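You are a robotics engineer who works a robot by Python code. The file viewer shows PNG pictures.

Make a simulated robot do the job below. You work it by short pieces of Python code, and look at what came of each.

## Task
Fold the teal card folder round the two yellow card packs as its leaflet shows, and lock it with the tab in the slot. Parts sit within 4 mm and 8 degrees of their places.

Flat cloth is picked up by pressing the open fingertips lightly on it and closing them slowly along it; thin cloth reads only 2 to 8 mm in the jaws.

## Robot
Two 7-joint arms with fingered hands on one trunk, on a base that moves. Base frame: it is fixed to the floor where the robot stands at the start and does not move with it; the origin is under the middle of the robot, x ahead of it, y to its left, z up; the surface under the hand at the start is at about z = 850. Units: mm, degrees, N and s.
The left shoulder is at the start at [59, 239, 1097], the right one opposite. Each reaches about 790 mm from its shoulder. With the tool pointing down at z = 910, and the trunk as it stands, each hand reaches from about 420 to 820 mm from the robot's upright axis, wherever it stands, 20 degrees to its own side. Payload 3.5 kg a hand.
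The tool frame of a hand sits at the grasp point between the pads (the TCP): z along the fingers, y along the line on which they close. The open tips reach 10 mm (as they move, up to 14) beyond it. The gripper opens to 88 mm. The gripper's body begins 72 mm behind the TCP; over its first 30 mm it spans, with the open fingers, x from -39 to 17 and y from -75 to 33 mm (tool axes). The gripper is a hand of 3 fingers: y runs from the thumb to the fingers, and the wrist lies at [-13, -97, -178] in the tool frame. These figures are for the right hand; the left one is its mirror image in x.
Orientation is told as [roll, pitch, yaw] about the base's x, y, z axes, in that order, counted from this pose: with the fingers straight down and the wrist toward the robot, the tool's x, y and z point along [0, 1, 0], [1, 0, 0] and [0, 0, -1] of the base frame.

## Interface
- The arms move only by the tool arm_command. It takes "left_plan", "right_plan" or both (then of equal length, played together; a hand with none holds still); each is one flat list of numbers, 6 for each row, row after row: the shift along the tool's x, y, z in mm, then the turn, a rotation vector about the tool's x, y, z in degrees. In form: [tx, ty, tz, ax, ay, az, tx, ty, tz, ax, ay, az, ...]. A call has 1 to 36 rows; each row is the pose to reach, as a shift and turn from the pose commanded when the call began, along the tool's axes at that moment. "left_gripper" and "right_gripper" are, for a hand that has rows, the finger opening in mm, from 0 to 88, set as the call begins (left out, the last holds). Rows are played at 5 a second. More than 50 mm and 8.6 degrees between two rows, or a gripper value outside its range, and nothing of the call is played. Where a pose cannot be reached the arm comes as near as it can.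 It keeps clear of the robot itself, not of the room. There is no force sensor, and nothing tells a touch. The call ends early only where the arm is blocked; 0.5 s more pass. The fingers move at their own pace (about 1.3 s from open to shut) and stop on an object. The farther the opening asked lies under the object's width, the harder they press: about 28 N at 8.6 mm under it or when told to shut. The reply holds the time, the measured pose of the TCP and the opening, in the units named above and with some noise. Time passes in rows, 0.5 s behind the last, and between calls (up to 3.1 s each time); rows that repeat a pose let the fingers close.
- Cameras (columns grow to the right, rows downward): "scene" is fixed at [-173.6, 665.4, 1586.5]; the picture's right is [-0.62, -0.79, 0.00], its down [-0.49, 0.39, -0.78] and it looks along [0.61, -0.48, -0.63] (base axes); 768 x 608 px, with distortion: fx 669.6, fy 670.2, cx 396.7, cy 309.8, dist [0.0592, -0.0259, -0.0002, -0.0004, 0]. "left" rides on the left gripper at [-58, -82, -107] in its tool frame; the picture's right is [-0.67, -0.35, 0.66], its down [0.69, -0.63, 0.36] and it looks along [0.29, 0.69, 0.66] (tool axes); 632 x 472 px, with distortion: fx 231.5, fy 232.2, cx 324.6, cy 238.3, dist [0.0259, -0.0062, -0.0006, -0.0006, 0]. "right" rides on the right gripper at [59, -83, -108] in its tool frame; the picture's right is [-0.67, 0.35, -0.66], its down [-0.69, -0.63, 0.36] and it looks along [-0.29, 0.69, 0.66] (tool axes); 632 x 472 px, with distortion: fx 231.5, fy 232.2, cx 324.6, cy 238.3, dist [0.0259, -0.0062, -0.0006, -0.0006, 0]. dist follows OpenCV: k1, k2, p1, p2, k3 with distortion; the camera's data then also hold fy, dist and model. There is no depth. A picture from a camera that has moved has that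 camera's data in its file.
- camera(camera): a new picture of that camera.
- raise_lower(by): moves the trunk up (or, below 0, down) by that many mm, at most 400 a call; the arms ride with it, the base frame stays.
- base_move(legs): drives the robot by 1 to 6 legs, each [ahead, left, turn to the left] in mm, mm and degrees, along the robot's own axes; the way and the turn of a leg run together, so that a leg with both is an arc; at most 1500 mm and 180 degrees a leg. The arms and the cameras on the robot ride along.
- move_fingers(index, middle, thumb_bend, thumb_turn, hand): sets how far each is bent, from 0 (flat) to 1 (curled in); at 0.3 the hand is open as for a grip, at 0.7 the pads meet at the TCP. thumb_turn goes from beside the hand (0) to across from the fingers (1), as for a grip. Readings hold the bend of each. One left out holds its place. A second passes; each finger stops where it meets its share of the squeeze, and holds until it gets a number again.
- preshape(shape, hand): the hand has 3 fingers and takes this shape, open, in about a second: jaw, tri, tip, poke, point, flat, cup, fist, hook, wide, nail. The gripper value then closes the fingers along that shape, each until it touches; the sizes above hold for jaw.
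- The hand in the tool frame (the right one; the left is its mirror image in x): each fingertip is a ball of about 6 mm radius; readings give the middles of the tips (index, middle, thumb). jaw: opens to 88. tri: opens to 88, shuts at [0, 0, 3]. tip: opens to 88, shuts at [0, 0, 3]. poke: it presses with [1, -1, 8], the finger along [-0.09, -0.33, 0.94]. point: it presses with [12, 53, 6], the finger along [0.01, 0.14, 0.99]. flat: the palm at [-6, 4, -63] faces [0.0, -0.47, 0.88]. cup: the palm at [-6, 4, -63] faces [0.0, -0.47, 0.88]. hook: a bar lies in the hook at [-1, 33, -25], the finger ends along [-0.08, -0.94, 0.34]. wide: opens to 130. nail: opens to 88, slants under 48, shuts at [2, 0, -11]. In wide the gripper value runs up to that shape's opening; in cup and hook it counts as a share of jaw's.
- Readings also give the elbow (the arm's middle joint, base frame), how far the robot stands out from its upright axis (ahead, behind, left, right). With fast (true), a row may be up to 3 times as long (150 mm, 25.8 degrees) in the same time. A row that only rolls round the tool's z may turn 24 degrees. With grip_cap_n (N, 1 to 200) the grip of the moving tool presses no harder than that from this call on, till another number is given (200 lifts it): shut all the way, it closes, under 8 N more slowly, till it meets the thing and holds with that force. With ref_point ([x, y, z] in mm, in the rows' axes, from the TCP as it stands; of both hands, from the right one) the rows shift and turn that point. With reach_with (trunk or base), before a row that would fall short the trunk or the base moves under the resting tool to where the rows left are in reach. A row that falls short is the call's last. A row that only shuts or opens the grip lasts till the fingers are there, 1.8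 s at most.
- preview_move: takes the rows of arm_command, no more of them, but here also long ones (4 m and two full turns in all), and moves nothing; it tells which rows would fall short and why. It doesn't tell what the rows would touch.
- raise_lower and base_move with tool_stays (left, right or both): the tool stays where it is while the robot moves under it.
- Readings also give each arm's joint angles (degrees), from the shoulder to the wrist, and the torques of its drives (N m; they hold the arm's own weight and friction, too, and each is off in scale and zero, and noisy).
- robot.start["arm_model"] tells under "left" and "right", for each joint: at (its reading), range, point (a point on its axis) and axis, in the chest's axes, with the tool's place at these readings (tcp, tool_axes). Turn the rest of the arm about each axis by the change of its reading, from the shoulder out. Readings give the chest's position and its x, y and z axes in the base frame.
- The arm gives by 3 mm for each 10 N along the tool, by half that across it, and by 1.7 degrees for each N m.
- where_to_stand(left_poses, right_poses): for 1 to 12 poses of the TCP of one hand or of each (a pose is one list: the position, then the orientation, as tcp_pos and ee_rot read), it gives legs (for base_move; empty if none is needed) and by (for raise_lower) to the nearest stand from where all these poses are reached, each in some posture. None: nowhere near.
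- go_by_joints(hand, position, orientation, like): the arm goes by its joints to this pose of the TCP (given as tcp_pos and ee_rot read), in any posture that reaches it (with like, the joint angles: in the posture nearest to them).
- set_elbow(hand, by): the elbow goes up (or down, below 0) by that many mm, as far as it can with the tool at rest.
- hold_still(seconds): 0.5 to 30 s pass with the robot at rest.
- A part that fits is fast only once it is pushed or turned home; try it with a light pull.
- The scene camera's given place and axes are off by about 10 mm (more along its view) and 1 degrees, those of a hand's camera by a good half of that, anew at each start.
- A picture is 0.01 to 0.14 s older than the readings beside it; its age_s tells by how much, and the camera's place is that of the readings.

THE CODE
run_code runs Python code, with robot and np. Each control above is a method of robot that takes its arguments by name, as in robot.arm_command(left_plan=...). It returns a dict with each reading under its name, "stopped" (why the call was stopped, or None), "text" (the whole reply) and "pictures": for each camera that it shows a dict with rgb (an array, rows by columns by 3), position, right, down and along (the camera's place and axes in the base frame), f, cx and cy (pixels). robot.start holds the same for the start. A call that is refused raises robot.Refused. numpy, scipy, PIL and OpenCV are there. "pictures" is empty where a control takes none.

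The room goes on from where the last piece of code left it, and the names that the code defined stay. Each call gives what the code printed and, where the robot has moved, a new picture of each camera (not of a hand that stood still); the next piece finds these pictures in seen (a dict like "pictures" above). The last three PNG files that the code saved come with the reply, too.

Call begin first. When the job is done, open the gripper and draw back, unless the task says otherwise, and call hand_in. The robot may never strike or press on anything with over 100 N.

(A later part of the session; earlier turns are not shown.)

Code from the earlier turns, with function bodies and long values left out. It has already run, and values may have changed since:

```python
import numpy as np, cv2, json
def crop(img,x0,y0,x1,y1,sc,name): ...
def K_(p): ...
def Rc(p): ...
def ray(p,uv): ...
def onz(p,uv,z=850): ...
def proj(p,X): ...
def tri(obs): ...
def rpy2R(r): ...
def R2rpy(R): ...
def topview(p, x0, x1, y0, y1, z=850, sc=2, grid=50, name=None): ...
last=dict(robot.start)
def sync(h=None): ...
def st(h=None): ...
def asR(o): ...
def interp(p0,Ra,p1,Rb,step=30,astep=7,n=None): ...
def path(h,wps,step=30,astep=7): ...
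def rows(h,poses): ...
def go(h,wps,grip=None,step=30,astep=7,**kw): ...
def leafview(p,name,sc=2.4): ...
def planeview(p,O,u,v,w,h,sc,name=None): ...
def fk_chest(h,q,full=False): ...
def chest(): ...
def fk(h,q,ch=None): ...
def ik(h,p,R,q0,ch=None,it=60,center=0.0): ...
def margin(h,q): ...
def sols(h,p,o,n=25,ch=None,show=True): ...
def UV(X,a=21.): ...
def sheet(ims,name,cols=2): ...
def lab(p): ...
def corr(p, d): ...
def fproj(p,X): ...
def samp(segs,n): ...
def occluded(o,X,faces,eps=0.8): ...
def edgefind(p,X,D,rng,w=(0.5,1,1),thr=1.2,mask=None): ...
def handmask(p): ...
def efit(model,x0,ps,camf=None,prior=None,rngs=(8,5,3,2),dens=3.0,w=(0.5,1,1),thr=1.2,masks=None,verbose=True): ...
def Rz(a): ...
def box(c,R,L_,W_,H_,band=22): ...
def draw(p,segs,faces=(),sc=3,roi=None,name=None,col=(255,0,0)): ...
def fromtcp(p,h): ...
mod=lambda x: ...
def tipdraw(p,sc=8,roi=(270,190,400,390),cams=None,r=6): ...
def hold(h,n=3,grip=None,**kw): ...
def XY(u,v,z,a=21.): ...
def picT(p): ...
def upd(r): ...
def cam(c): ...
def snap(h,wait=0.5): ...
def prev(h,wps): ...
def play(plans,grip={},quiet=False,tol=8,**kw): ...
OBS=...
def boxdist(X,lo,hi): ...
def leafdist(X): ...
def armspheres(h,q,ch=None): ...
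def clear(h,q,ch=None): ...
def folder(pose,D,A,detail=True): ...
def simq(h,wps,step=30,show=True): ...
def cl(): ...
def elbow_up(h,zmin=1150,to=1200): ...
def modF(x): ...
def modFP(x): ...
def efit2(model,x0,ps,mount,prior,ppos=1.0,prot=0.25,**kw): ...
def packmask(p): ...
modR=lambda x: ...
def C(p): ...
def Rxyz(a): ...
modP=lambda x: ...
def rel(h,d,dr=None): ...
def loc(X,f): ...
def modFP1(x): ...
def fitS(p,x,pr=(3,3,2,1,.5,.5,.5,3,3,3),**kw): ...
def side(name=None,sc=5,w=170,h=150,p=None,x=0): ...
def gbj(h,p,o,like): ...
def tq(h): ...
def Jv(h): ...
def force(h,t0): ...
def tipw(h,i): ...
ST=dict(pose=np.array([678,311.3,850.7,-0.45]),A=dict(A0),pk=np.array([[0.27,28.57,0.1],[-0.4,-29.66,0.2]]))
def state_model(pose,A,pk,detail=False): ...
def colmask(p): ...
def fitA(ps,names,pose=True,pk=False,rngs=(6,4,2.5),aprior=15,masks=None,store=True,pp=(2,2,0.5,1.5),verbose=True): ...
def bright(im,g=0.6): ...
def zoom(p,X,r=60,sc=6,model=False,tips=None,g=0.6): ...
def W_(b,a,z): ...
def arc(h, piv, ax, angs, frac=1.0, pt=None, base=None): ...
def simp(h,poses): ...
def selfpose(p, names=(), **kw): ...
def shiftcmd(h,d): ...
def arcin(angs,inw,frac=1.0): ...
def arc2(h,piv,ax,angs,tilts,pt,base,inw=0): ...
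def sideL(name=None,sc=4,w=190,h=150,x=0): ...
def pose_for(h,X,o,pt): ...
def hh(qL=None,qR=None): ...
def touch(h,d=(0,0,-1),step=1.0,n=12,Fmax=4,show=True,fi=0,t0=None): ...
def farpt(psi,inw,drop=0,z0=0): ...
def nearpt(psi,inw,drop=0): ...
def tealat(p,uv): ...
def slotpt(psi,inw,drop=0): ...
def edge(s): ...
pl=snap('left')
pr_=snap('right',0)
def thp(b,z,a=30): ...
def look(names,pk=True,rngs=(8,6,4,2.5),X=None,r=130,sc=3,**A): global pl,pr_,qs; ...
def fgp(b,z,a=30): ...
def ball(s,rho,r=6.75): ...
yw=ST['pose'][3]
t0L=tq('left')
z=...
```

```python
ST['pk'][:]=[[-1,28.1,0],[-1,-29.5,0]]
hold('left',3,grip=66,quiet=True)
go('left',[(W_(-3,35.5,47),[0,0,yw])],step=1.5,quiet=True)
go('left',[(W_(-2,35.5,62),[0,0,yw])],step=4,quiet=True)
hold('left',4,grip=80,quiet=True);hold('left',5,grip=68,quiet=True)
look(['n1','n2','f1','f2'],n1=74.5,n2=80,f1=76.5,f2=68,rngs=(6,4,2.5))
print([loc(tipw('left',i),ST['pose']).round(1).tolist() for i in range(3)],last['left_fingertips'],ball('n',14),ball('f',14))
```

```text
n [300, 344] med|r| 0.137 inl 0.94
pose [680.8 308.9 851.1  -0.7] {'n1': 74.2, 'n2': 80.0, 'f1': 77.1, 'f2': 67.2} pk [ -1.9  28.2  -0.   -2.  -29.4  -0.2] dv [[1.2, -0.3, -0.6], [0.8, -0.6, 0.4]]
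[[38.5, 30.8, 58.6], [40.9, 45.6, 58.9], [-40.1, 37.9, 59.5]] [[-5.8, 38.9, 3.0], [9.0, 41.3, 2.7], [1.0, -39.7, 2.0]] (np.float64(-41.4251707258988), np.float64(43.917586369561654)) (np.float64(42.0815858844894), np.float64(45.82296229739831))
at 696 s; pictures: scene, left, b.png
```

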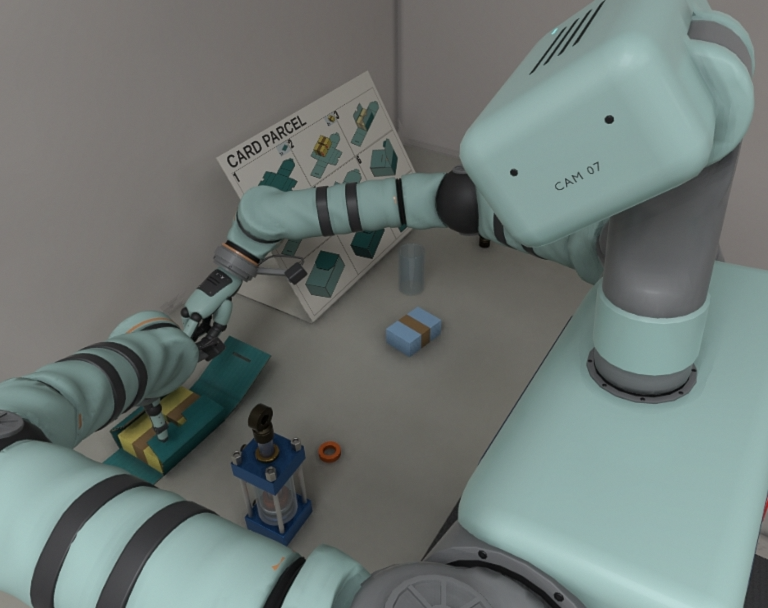

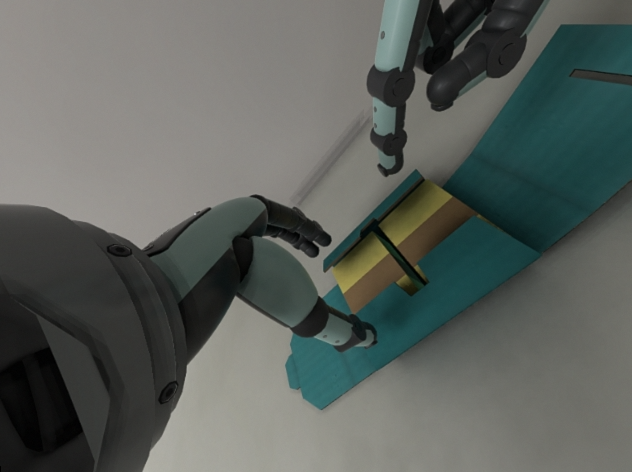

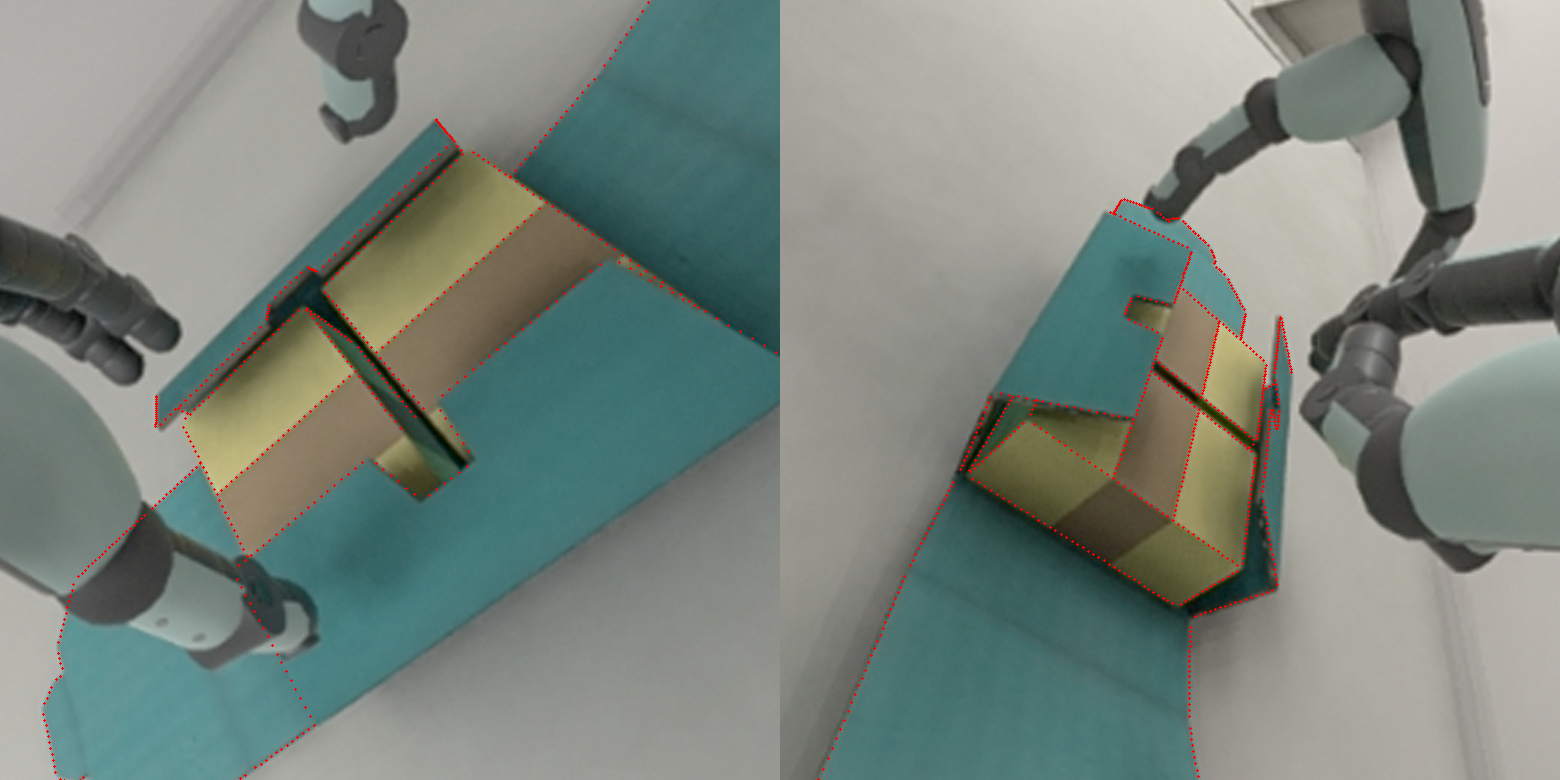

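```python
yw=ST['pose'][3]
go('left',[(W_(-3.5,35.5,51),[0,0,yw])],step=4,quiet=True);hold('left',1,quiet=True);t0L=tq('left')
for z in (48,46.5,45,44,43,42):
    go('left',[(W_(-3.5,35.5,z),[0,0,yw])],quiet=True);hold('left',1,quiet=True);F=force('left',t0L);print(z,F.round(1),[loc(tipw('left',i),ST['pose']).round(1).tolist() for i in range(3)])
    if F[2]>3.0: break
zz=z
look(['n1','n2','f1','f2'],n1=76,n2=90,f1=77,f2=82,pk=False)
go('left',[(W_(-3,35.5,zz-0.5),[0,0,yw])],step=0.2,grip=57,quiet=True);hold('left',3)
look(['n1','n2','f1','f2'],n1=88,n2=88,f1=88,f2=84,pk=False)
print(force('left',t0L).round(1),[loc(tipw('left',i),ST['pose']).round(1).tolist() for i in range(3)],last['left_fingertips'])
```

```text
48 [0.2 0.3 0.7] [[38.5, 32.7, 45.5], [39.0, 46.9, 45.9], [-41.4, 38.3, 46.9]]
46.5 [0.7 0.4 0.7] [[37.2, 31.9, 43.2], [37.7, 46.1, 43.6], [-42.7, 37.5, 44.6]]
45 [ 0.5 -0.3  2. ] [[38.9, 30.6, 42.1], [39.5, 44.8, 42.5], [-41.9, 35.1, 43.1]]
44 [ 1.  -0.2  1.9] [[37.9, 31.7, 41.6], [37.1, 45.4, 41.4], [-42.9, 36.1, 42.6]]
43 [0.2 0.2 2.8] [[33.4, 31.3, 42.0], [34.3, 46.7, 42.6], [-39.5, 35.9, 42.4]]
42 [0.6 0.1 4.1] [[36.4, 31.2, 42.0], [37.0, 45.4, 41.7], [-41.7, 35.8, 41.4]]
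n [243, 303] med|r| 0.134 inl 0.93
pose [680.4 308.8 851.   -0.6] {'n1': 76.6, 'n2': 89.2, 'f1': 79.6, 'f2': 95.0} pk  dv [[2.7, -0.3, -0.2], [0.5, -0.6, 0.2]]
l [679.1, 345.9, 894.4] [0.0, 0.0, -0.4] err [1.3 1.6 1.9] [0.  0.  0.3] gap 55.0 j [  95   31 -102   81   72  -62  107] elb [447.0, 580.0, 1210.0]
n [241, 291] med|r| 0.162 inl 0.91
pose [680.7 308.7 850.9  -0.6] {'n1': 84.8, 'n2': 91.9, 'f1': 90.6, 'f2': 92.4} pk  dv [[0.7, -0.0, -0.2], [0.9, -0.4, 0.2]]
[-0.3  0.3  5.5] [[30.1, 32.4, 40.7], [31.9, 46.3, 40.3], [-35.8, 37.5, 40.5]] [[-4.9, 32.1, 2.8], [9.0, 34.0, 3.2], [0.4, -33.8, 3.0]]
at 708 s; pictures: scene, left, b.png
```

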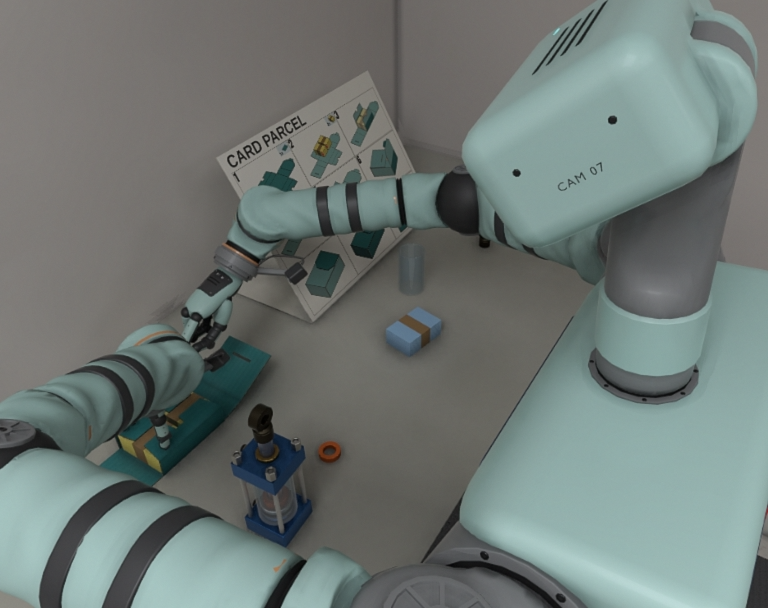

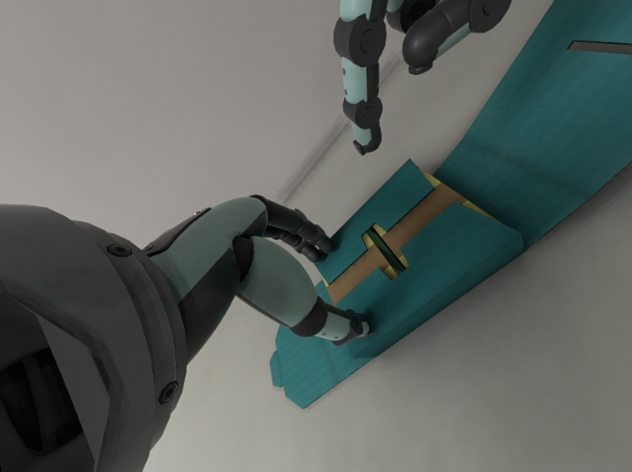

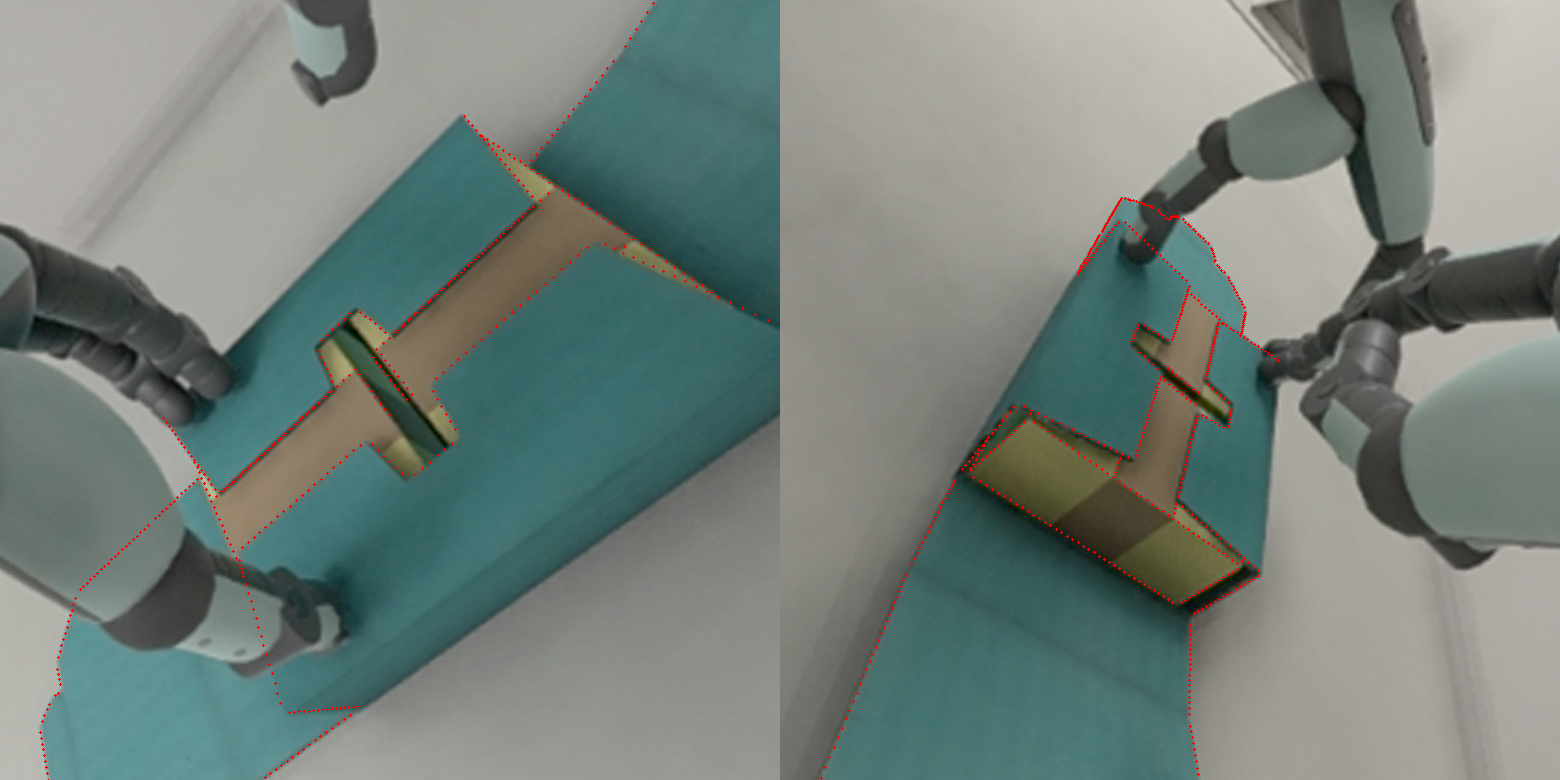

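```python
go('left',[(W_(0.2,35.5,zz-1.0),[0,0,yw])],step=0.6,quiet=True);hold('left',1,quiet=True)
look(['n1','n2','f1','f2'],n1=90,n2=88,f1=85,f2=97,pk=False,rngs=(6,4,2.5))
print(force('left',t0L).round(1),[loc(tipw('left',i),ST['pose']).round(1).tolist() for i in range(3)],last['left_fingertips'])
hold('left',4,grip=53)
look(['n1','n2','f1','f2'],n1=93,n2=86,f1=89,f2=94,pk=False,rngs=(6,4,2.5))
print(force('left',t0L).round(1),[loc(tipw('left',i),ST['pose']).round(1).tolist() for i in range(3)],last['left_fingertips'])
```

```text
n [243, 304] med|r| 0.16 inl 0.9
pose [680.4 308.6 850.9  -0.6] {'n1': 91.4, 'n2': 90.8, 'f1': 83.4, 'f2': 100.7} pk  dv [[1.1, -0.1, 0.0], [0.4, -0.3, 0.2]]
[-0.5  0.   6.1] [[33.0, 29.6, 40.8], [34.8, 43.5, 40.4], [-34.3, 34.7, 39.7]] [[-4.9, 32.1, 2.8], [9.0, 34.0, 3.2], [0.4, -35.2, 3.7]]
l [681.8, 343.0, 894.5] [0.0, 0.0, -0.4] err [ 0.5 -1.2  2.6] [0.  0.  0.3] gap 48.5 j [  95   31 -102   80   72  -62  106] elb [451.0, 577.0, 1206.0]
n [238, 317] med|r| 0.168 inl 0.85
pose [680.4 308.7 850.9  -0.6] {'n1': 88.8, 'n2': 93.4, 'f1': 87.3, 'f2': 97.0} pk  dv [[0.9, -0.1, 0.1], [0.3, -0.5, 0.1]]
[-0.  -0.3  5.8] [[30.8, 29.5, 40.3], [33.8, 43.8, 40.6], [-29.8, 33.7, 41.9]] [[-4.8, 29.7, 3.3], [9.5, 32.7, 3.0], [-0.5, -30.9, 1.6]]
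at 712 s; pictures: scene, left, b.png
```

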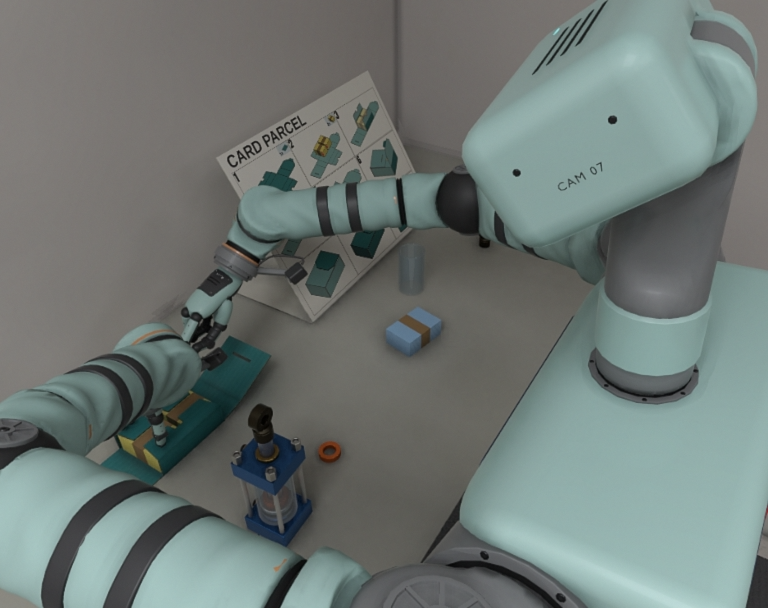

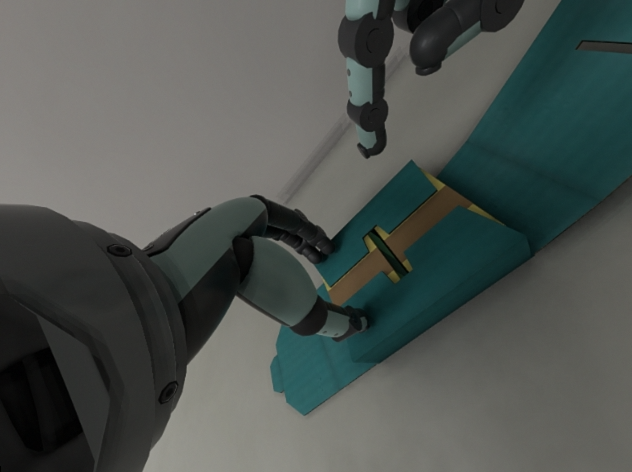

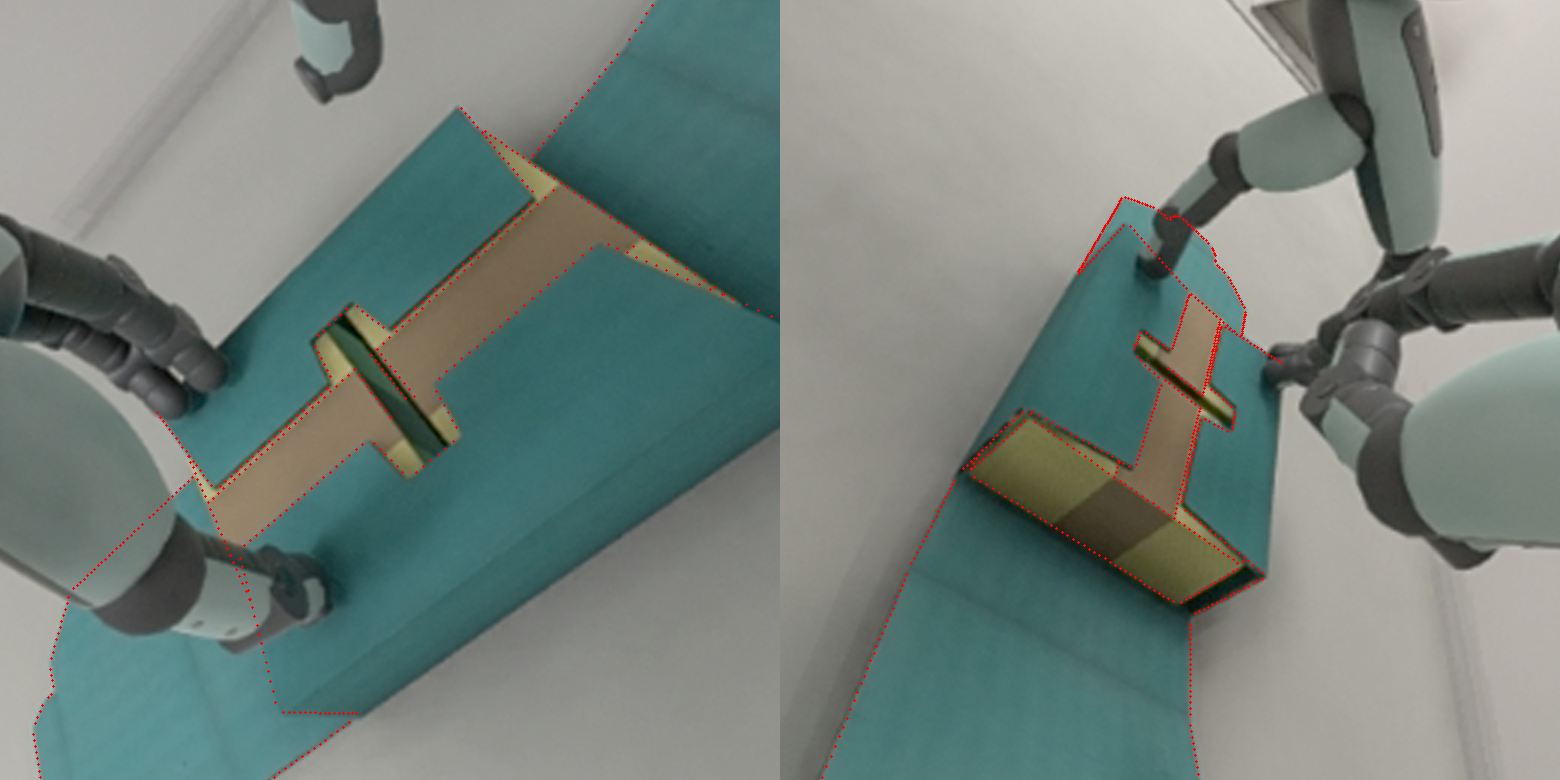

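```python
print(OBS)
print(last['right_fingertips'],last['right_shape'],last['right_bend'])
it=np.array([10.5,52.5,0.])
def kpt(k1,k2,s,off=0):
    a1,a2=np.radians([k1,k1+k2])
    # point s along slot panel, off outward from its outer face
    return -57.5-36*np.cos(a1)-s*np.cos(a2)-off*np.sin(a2),36*np.sin(a1)+s*np.sin(a2)-off*np.cos(a2)
print(kpt(12.8,11.4,79.3))
q0=np.array(last['right_joint angles'],float)
for yaw in (40,55,70,80):
  for pit in (-10,-20,-30):
    out=[]
    q=q0.copy()
    for (b,a,z) in [(0,-120,110),(0,-178,70),(0,-172,36),(0,-130,95),(0,-70,110),(0,-30,43)]:
        p,R=pose_for('right',W_(b,a,z),[0,pit,yaw],it)
        q,e,an=ik('right',p,R,q);c=clear('right',q)
        out.append((c[0],c[1],round(e),round(margin('right',q)),hh(qR=q)[0]))
    print(yaw,pit,out)
```

```text
{'rods': ([388, 570, 850], [452, 632, 990]), 'cyl': ([433, 303, 850], [502, 372, 982]), 'cyltop': ([446, 316, 850], [484, 352, 1056]), 'post': ([455, 860, 850], [505, 905, 1000]), 'wall': ([880, -700, 0], [1000, 1500, 2500]), 'table': ([287, -650, 800], [890, 930, 849]), 'blue': ([462, -88, 850], [533, 12, 882]), 'glass': ([535, -175, 850], [600, -110, 950])}
[[10.9, 52.9, -0.1], [-8.0, -5.9, -47.9], [13.7, 26.0, -23.6]] point [0.29, 1.0, 0.99, 0.88]
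(np.float64(-164.93650196746154), np.float64(40.48264249793755))
40 -10 [('leaf', 134, 0, 42, 99), ('leaf', 98, 0, 45, 156), ('leaf', 81, 0, 47, 158), ('leaf', 123, 0, 43, 108), ('cyl', 119, 0, 43, 56), ('cyl', 66, 0, 50, 30)]
40 -20 [('leaf', 129, 0, 40, 102), ('glass', 73, 0, 46, 161), ('blue', 52, 0, 50, 164), ('glass', 114, 0, 42, 112), ('cyl', 115, 0, 41, 57), ('cyl', 71, 0, 49, 44)]
40 -30 [('blue', 102, 0, 36, 104), ('glass', 42, 0, 47, 166), ('blue', 22, 0, 52, 171), ('blue', 85, 0, 39, 116), ('table', 114, 0, 26, 59), ('table', 47, 0, 30, 54)]
55 -10 [('leaf', 107, 0, 48, 108), ('leaf', 74, 0, 38, 165), ('leaf', 57, 0, 39, 166), ('leaf', 96, 0, 46, 118), ('leaf', 128, 0, 53, 68), ('table', 104, 0, 56, 51)]
55 -20 [('leaf', 99, 0, 43, 110), ('glass', 52, 0, 32, 170), ('glass', 29, 0, 32, 174), ('leaf', 89, 0, 40, 121), ('leaf', 116, 0, 52, 70), ('table', 76, 0, 58, 58)]
55 -30 [('glass', 74, 0, 34, 113), ('glass', 15, 0, 24, 174), ('glass', -5, 0, 24, 181), ('glass', 58, 0, 32, 125), ('glass', 99, 0, 43, 72), ('table', 47, 0, 47, 66)]
70 -10 [('leaf', 76, 0, 28, 113), ('leaf', 49, 0, 23, 170), ('leaf', 31, 0, 24, 173), ('leaf', 67, 0, 27, 123), ('leaf', 97, 0, 33, 75), ('leaf', 88, 0, 38, 63)]
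70 -20 [('leaf', 65, 0, 22, 117), ('leaf', 42, 0, 16, 175), ('glass', 22, 0, 16, 181), ('leaf', 57, 0, 21, 127), ('leaf', 81, 0, 28, 77), ('leaf', 67, 0, 31, 70)]
70 -30 [('leaf', 53, 0, 15, 120), ('glass', 8, 0, 8, 179), ('glass', -13, 0, 8, 187), ('leaf', 46, 0, 14, 131), ('leaf', 66, 0, 20, 80), ('table', 47, 0, 22, 75)]
80 -10 [('leaf', 56, 0, 20, 116), ('leaf', 31, 0, 15, 172), ('leaf', 13, 0, 16, 176), ('leaf', 46, 0, 19, 126), ('leaf', 75, 0, 23, 79), ('leaf', 65, 0, 28, 64)]
80 -20 [('leaf', 42, 0, 13, 119), ('leaf', 21, 0, 8, 177), ('leaf', 3, 0, 8, 184), ('leaf', 33, 0, 12, 130), ('leaf', 57, 0, 17, 82), ('leaf', 40, 0, 20, 69)]
80 -30 [('leaf', 28, 0, 6, 123), ('leaf', 8, 0, 0, 182), ('leaf', -10, 0, 0, 189), ('leaf', 20, 0, 5, 134), ('leaf', 39, 0, 11, 85), ('leaf', 16, 0, 12, 74)]
at 712 s; pictures: none, as the robot has not moved
```

```python
sync('right')
oR=[0,-12,55]
def rp(a,z,b=0,o=None): return pose_for('right',W_(b,a,z),o or oR,it)
wps=[rp(-70,110,o=[0,-14,70]),rp(-130,100),rp(-182,75),rp(-182,24)]
simq('right',wps)
go('right',wps[:3],step=20)
elbow_up('right',1090,1130)
go('right',wps[3:],step=10)
look(['n1','n2','f1','f2','k1','k2'],pk=False,rngs=(6,4,2.5),X=W_(0,-90,25),r=200,sc=2)
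print(loc(tipw('right',0),ST['pose']).round(1),kpt(ST['A']['k1'],ST['A']['k2'],79.3));cl()
```

```text
sim right [ 58.  61. -68.  79. 128. -35. -42.] clear ('glass', 45) margin 27 err 0.0
r [657.5, 76.0, 914.1] [0.3, -12.1, 55.0] err [-0.1 -2.6 -0.9] [0.3 0.2 0.1] gap 80.9 j [ 61  66 -67  85 127 -38 -35] elb [342.0, -157.0, 1150.0]
r [657.9, 78.5, 861.5] [0.3, -12.1, 55.0] err [ 0.3 -0.1 -2.5] [0.3 0.2 0.1] gap 80.9 j [ 57  61 -67  79 128 -36 -43] elb [344.0, -145.0, 1116.0]
n [245, 226] med|r| 0.225 inl 0.83
pose [680.4 308.9 851.1  -0.7] {'n1': 87.5, 'n2': 95.1, 'f1': 85.6, 'f2': 99.0, 'k1': 12.8, 'k2': 11.0} pk  dv [[0.4, -0.2, 0.1], [-0.7, 0.0, 1.9]]
[   0.5 -181.6   21.7] (np.float64(-165.14865377701545), np.float64(40.00357467495173))
clear {'left': ('cyltop', 40), 'right': ('glass', 43)}
at 717 s; pictures: scene, right, b.png
```

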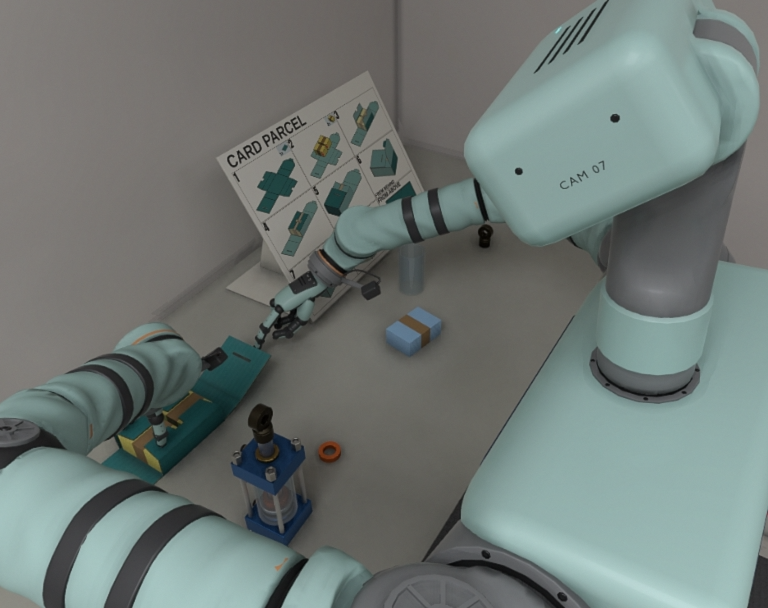

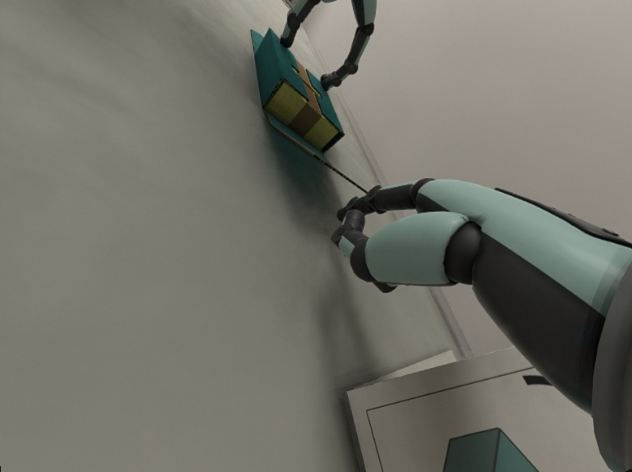

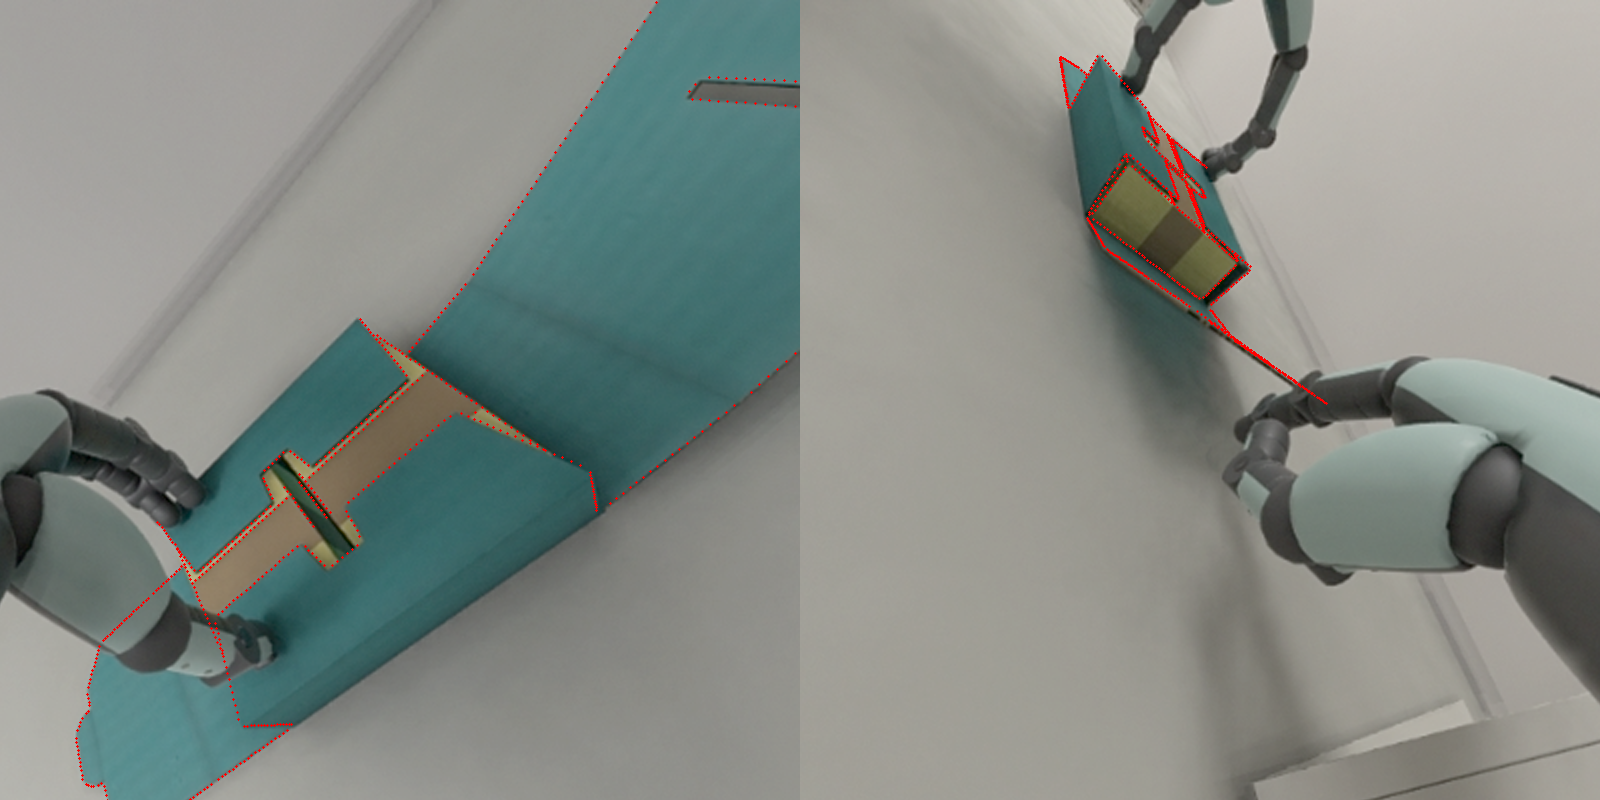

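```python
def kball(k1,k2,d=(-2.0,-16)):
    e=kpt(k1,k2,79.3);return e[0]+d[0],e[1]+d[1]
wps=[rp(-169,24)]+[rp(*kball(k1,k2)) for k1,k2 in[(13,13),(15,16),(18,19),(22,22),(27,24),(32,25),(38,26)]]
go('right',wps,step=5)
look(['k1','k2'],pk=False,rngs=(14,10,6,4,2.5),X=W_(0,-70,45),r=200,sc=2,k1=38,k2=26)
print(loc(tipw('right',0),ST['pose']).round(1),kpt(ST['A']['k1'],ST['A']['k2'],79.3));cl()
```

```text
r [658.3, 137.5, 915.6] [0.3, -12.1, 55.0] err [ 0.3 -0.7 -2. ] [0.3 0.2 0.1] gap 0.1 j [ 70  62 -77  88 117 -30 -23] elb [367.0, -134.0, 1159.0]
n [251, 226] med|r| 0.267 inl 0.8
pose [680.  308.7 851.   -0.5] {'k1': 37.7, 'k2': 27.2} pk  dv [[0.2, -0.2, -0.8], [1.8, -0.9, 1.9]]
[   0.2 -122.2   76.2] (np.float64(-119.70806555026844), np.float64(93.78154132717759))
clear {'left': ('cyltop', 41), 'right': ('leaf', 90)}
at 722 s; pictures: scene, right, b.png
```

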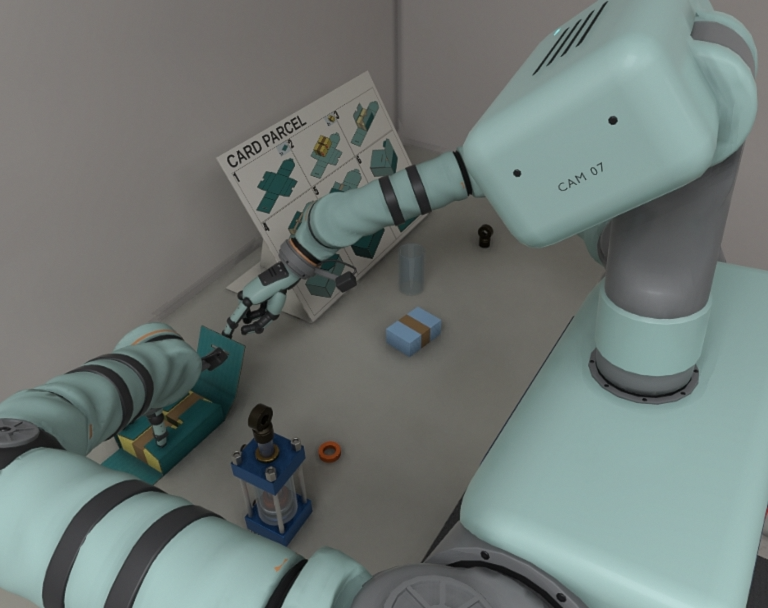

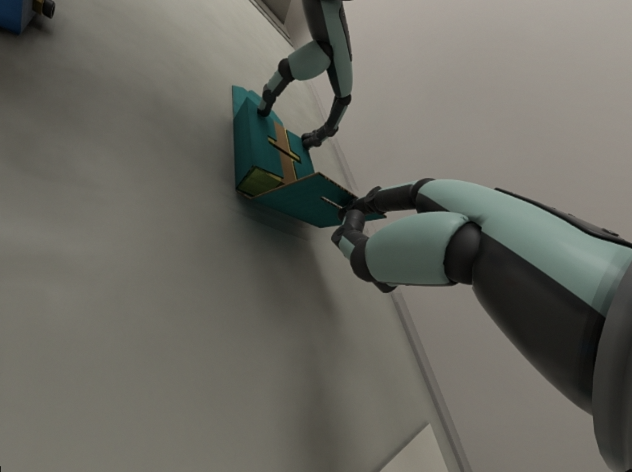

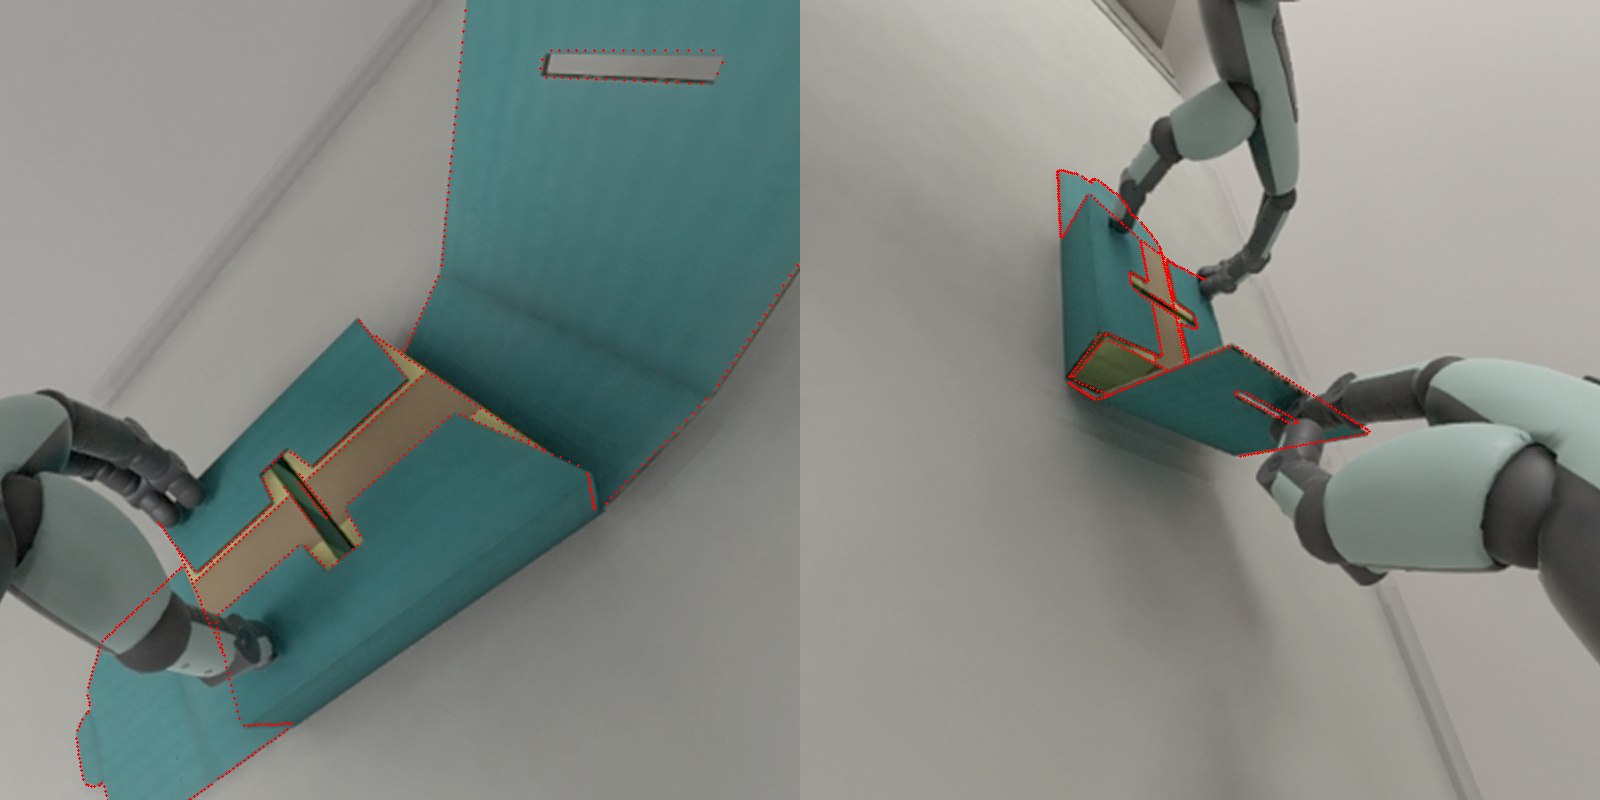

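```python
wps=[rp(*kpt(k1,k2,s,7)) for k1,k2,s in[(44,28,64.5),(50,29,65),(58,30,65),(66,31,65),(74,32,64),(82,33,63.5),(89,34,63),(92,38,63)]]
simq('right',wps)
go('right',wps,step=6)
look(['k1','k2','n1','n2','f1','f2'],pk=False,rngs=(14,10,6,4,2.5),X=W_(0,-30,55),r=200,sc=2,k1=91,k2=38)
print(loc(tipw('right',0),ST['pose']).round(1),kpt(ST['A']['k1'],ST['A']['k2'],79.3),hh());cl()
```

```text
sim right [ 83.  51. -90.  88.  96. -24.   5.] clear ('leaf', 97) margin 50 err 0.3
r [659.0, 239.0, 928.5] [0.3, -12.1, 55.0] err [ 0.  -0.5 -0.3] [0.3 0.2 0.1] gap 0.1 j [ 83  52 -89  89  97 -23   5] elb [413.0, -80.0, 1189.0]
n [161, 162] med|r| 0.166 inl 0.86
pose [680.2 308.2 851.   -1. ] {'k1': 92.8, 'k2': 38.3, 'n1': 86.1, 'n2': 93.8, 'f1': 86.6, 'f2': 96.5} pk  dv [[0.9, 0.0, -0.1], [0.2, -0.6, 0.3]]
[ -0.3 -20.4  88.6] (np.float64(-3.651734881243435), np.float64(95.74449965819733)) (32, 5, 6)
clear {'left': ('cyltop', 41), 'right': ('cyl', 107)}
at 727 s; pictures: scene, right, b.png
```

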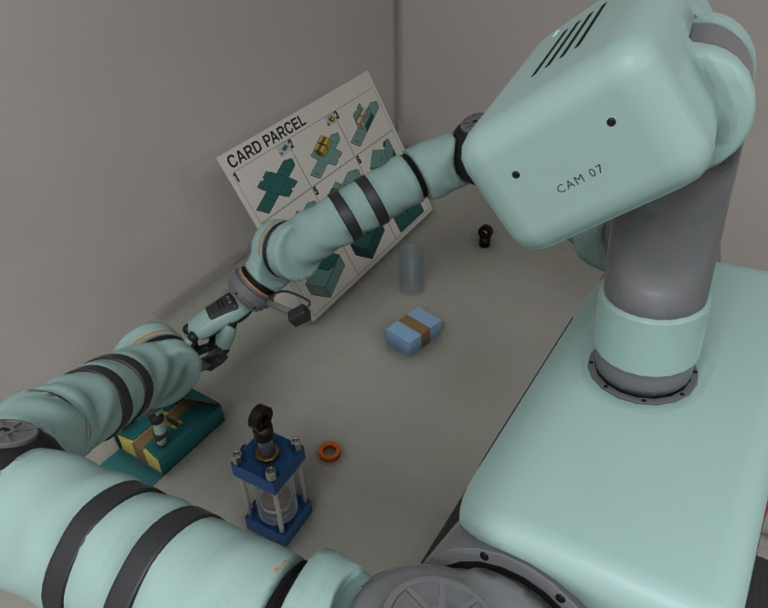

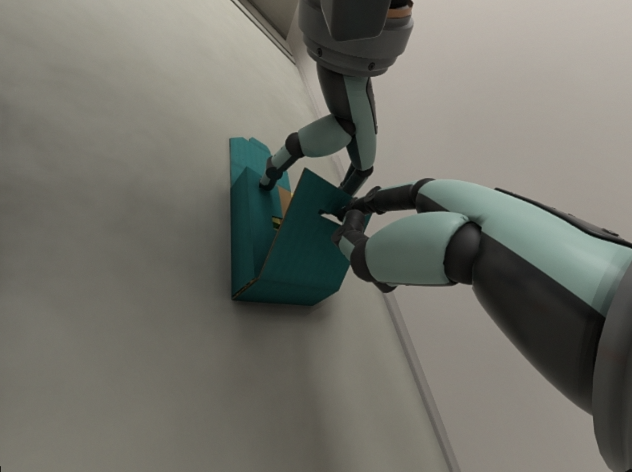

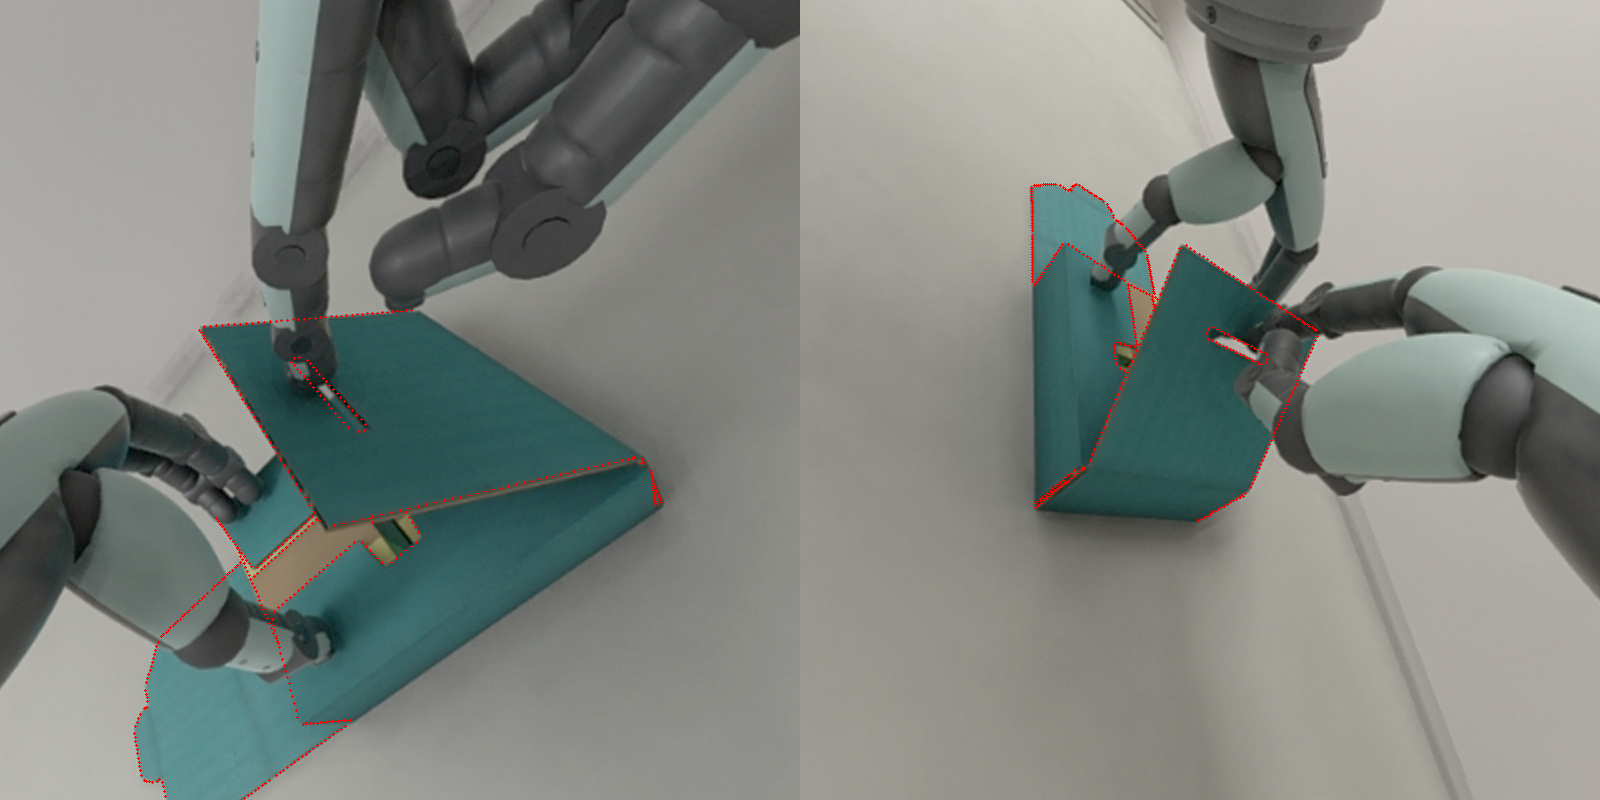

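```python
wps=[rp(*kpt(k1,k2,s,7)) for k1,k2,s in[(86,32,63),(78,25,63),(70,18,63),(62,12,63)]]
go('right',wps,step=8,quiet=True)
oR=[0,-15,80]
wps=[rp(-105,92),rp(-102,70)]
simq('right',wps)
go('right',wps,step=10)
look(['k1','k2','n1','n2','f1','f2'],pk=False,rngs=(14,10,6,4,2.5),X=W_(0,-30,55),r=200,sc=2,k1=70,k2=19)
print(loc(tipw('right',0),ST['pose']).round(1),kpt(ST['A']['k1'],ST['A']['k2'],36,7),hh());cl()
```

```text
sim right [ 66.  46. -62.  59. 146. -67. -57.] clear ('leaf', 35) margin 17 err 0.2
r [679.3, 154.4, 906.5] [0.3, -14.9, 80.2] err [-0.6 -0.  -0.9] [-0.   0.3  0.3] gap 80.6 j [ 66  46 -60  60 145 -67 -56] elb [396.0, -75.0, 1111.0]
n [257, 24] med|r| 0.179 inl 0.83
pose [680.  308.6 850.8  -0.4] {'k1': 63.6, 'k2': 17.0, 'n1': 85.1, 'n2': 92.8, 'f1': 86.3, 'f2': 96.2} pk  dv [[-0.2, -0.1, -1.0], [11.4, 4.6, 9.2]]
[  -2.7 -103.2   68.1] (np.float64(-86.25139282628497), np.float64(66.63693799055659)) (113, 5, 6)
clear {'left': ('cyltop', 41), 'right': ('leaf', 36)}
at 732 s; pictures: scene, right, b.png
```

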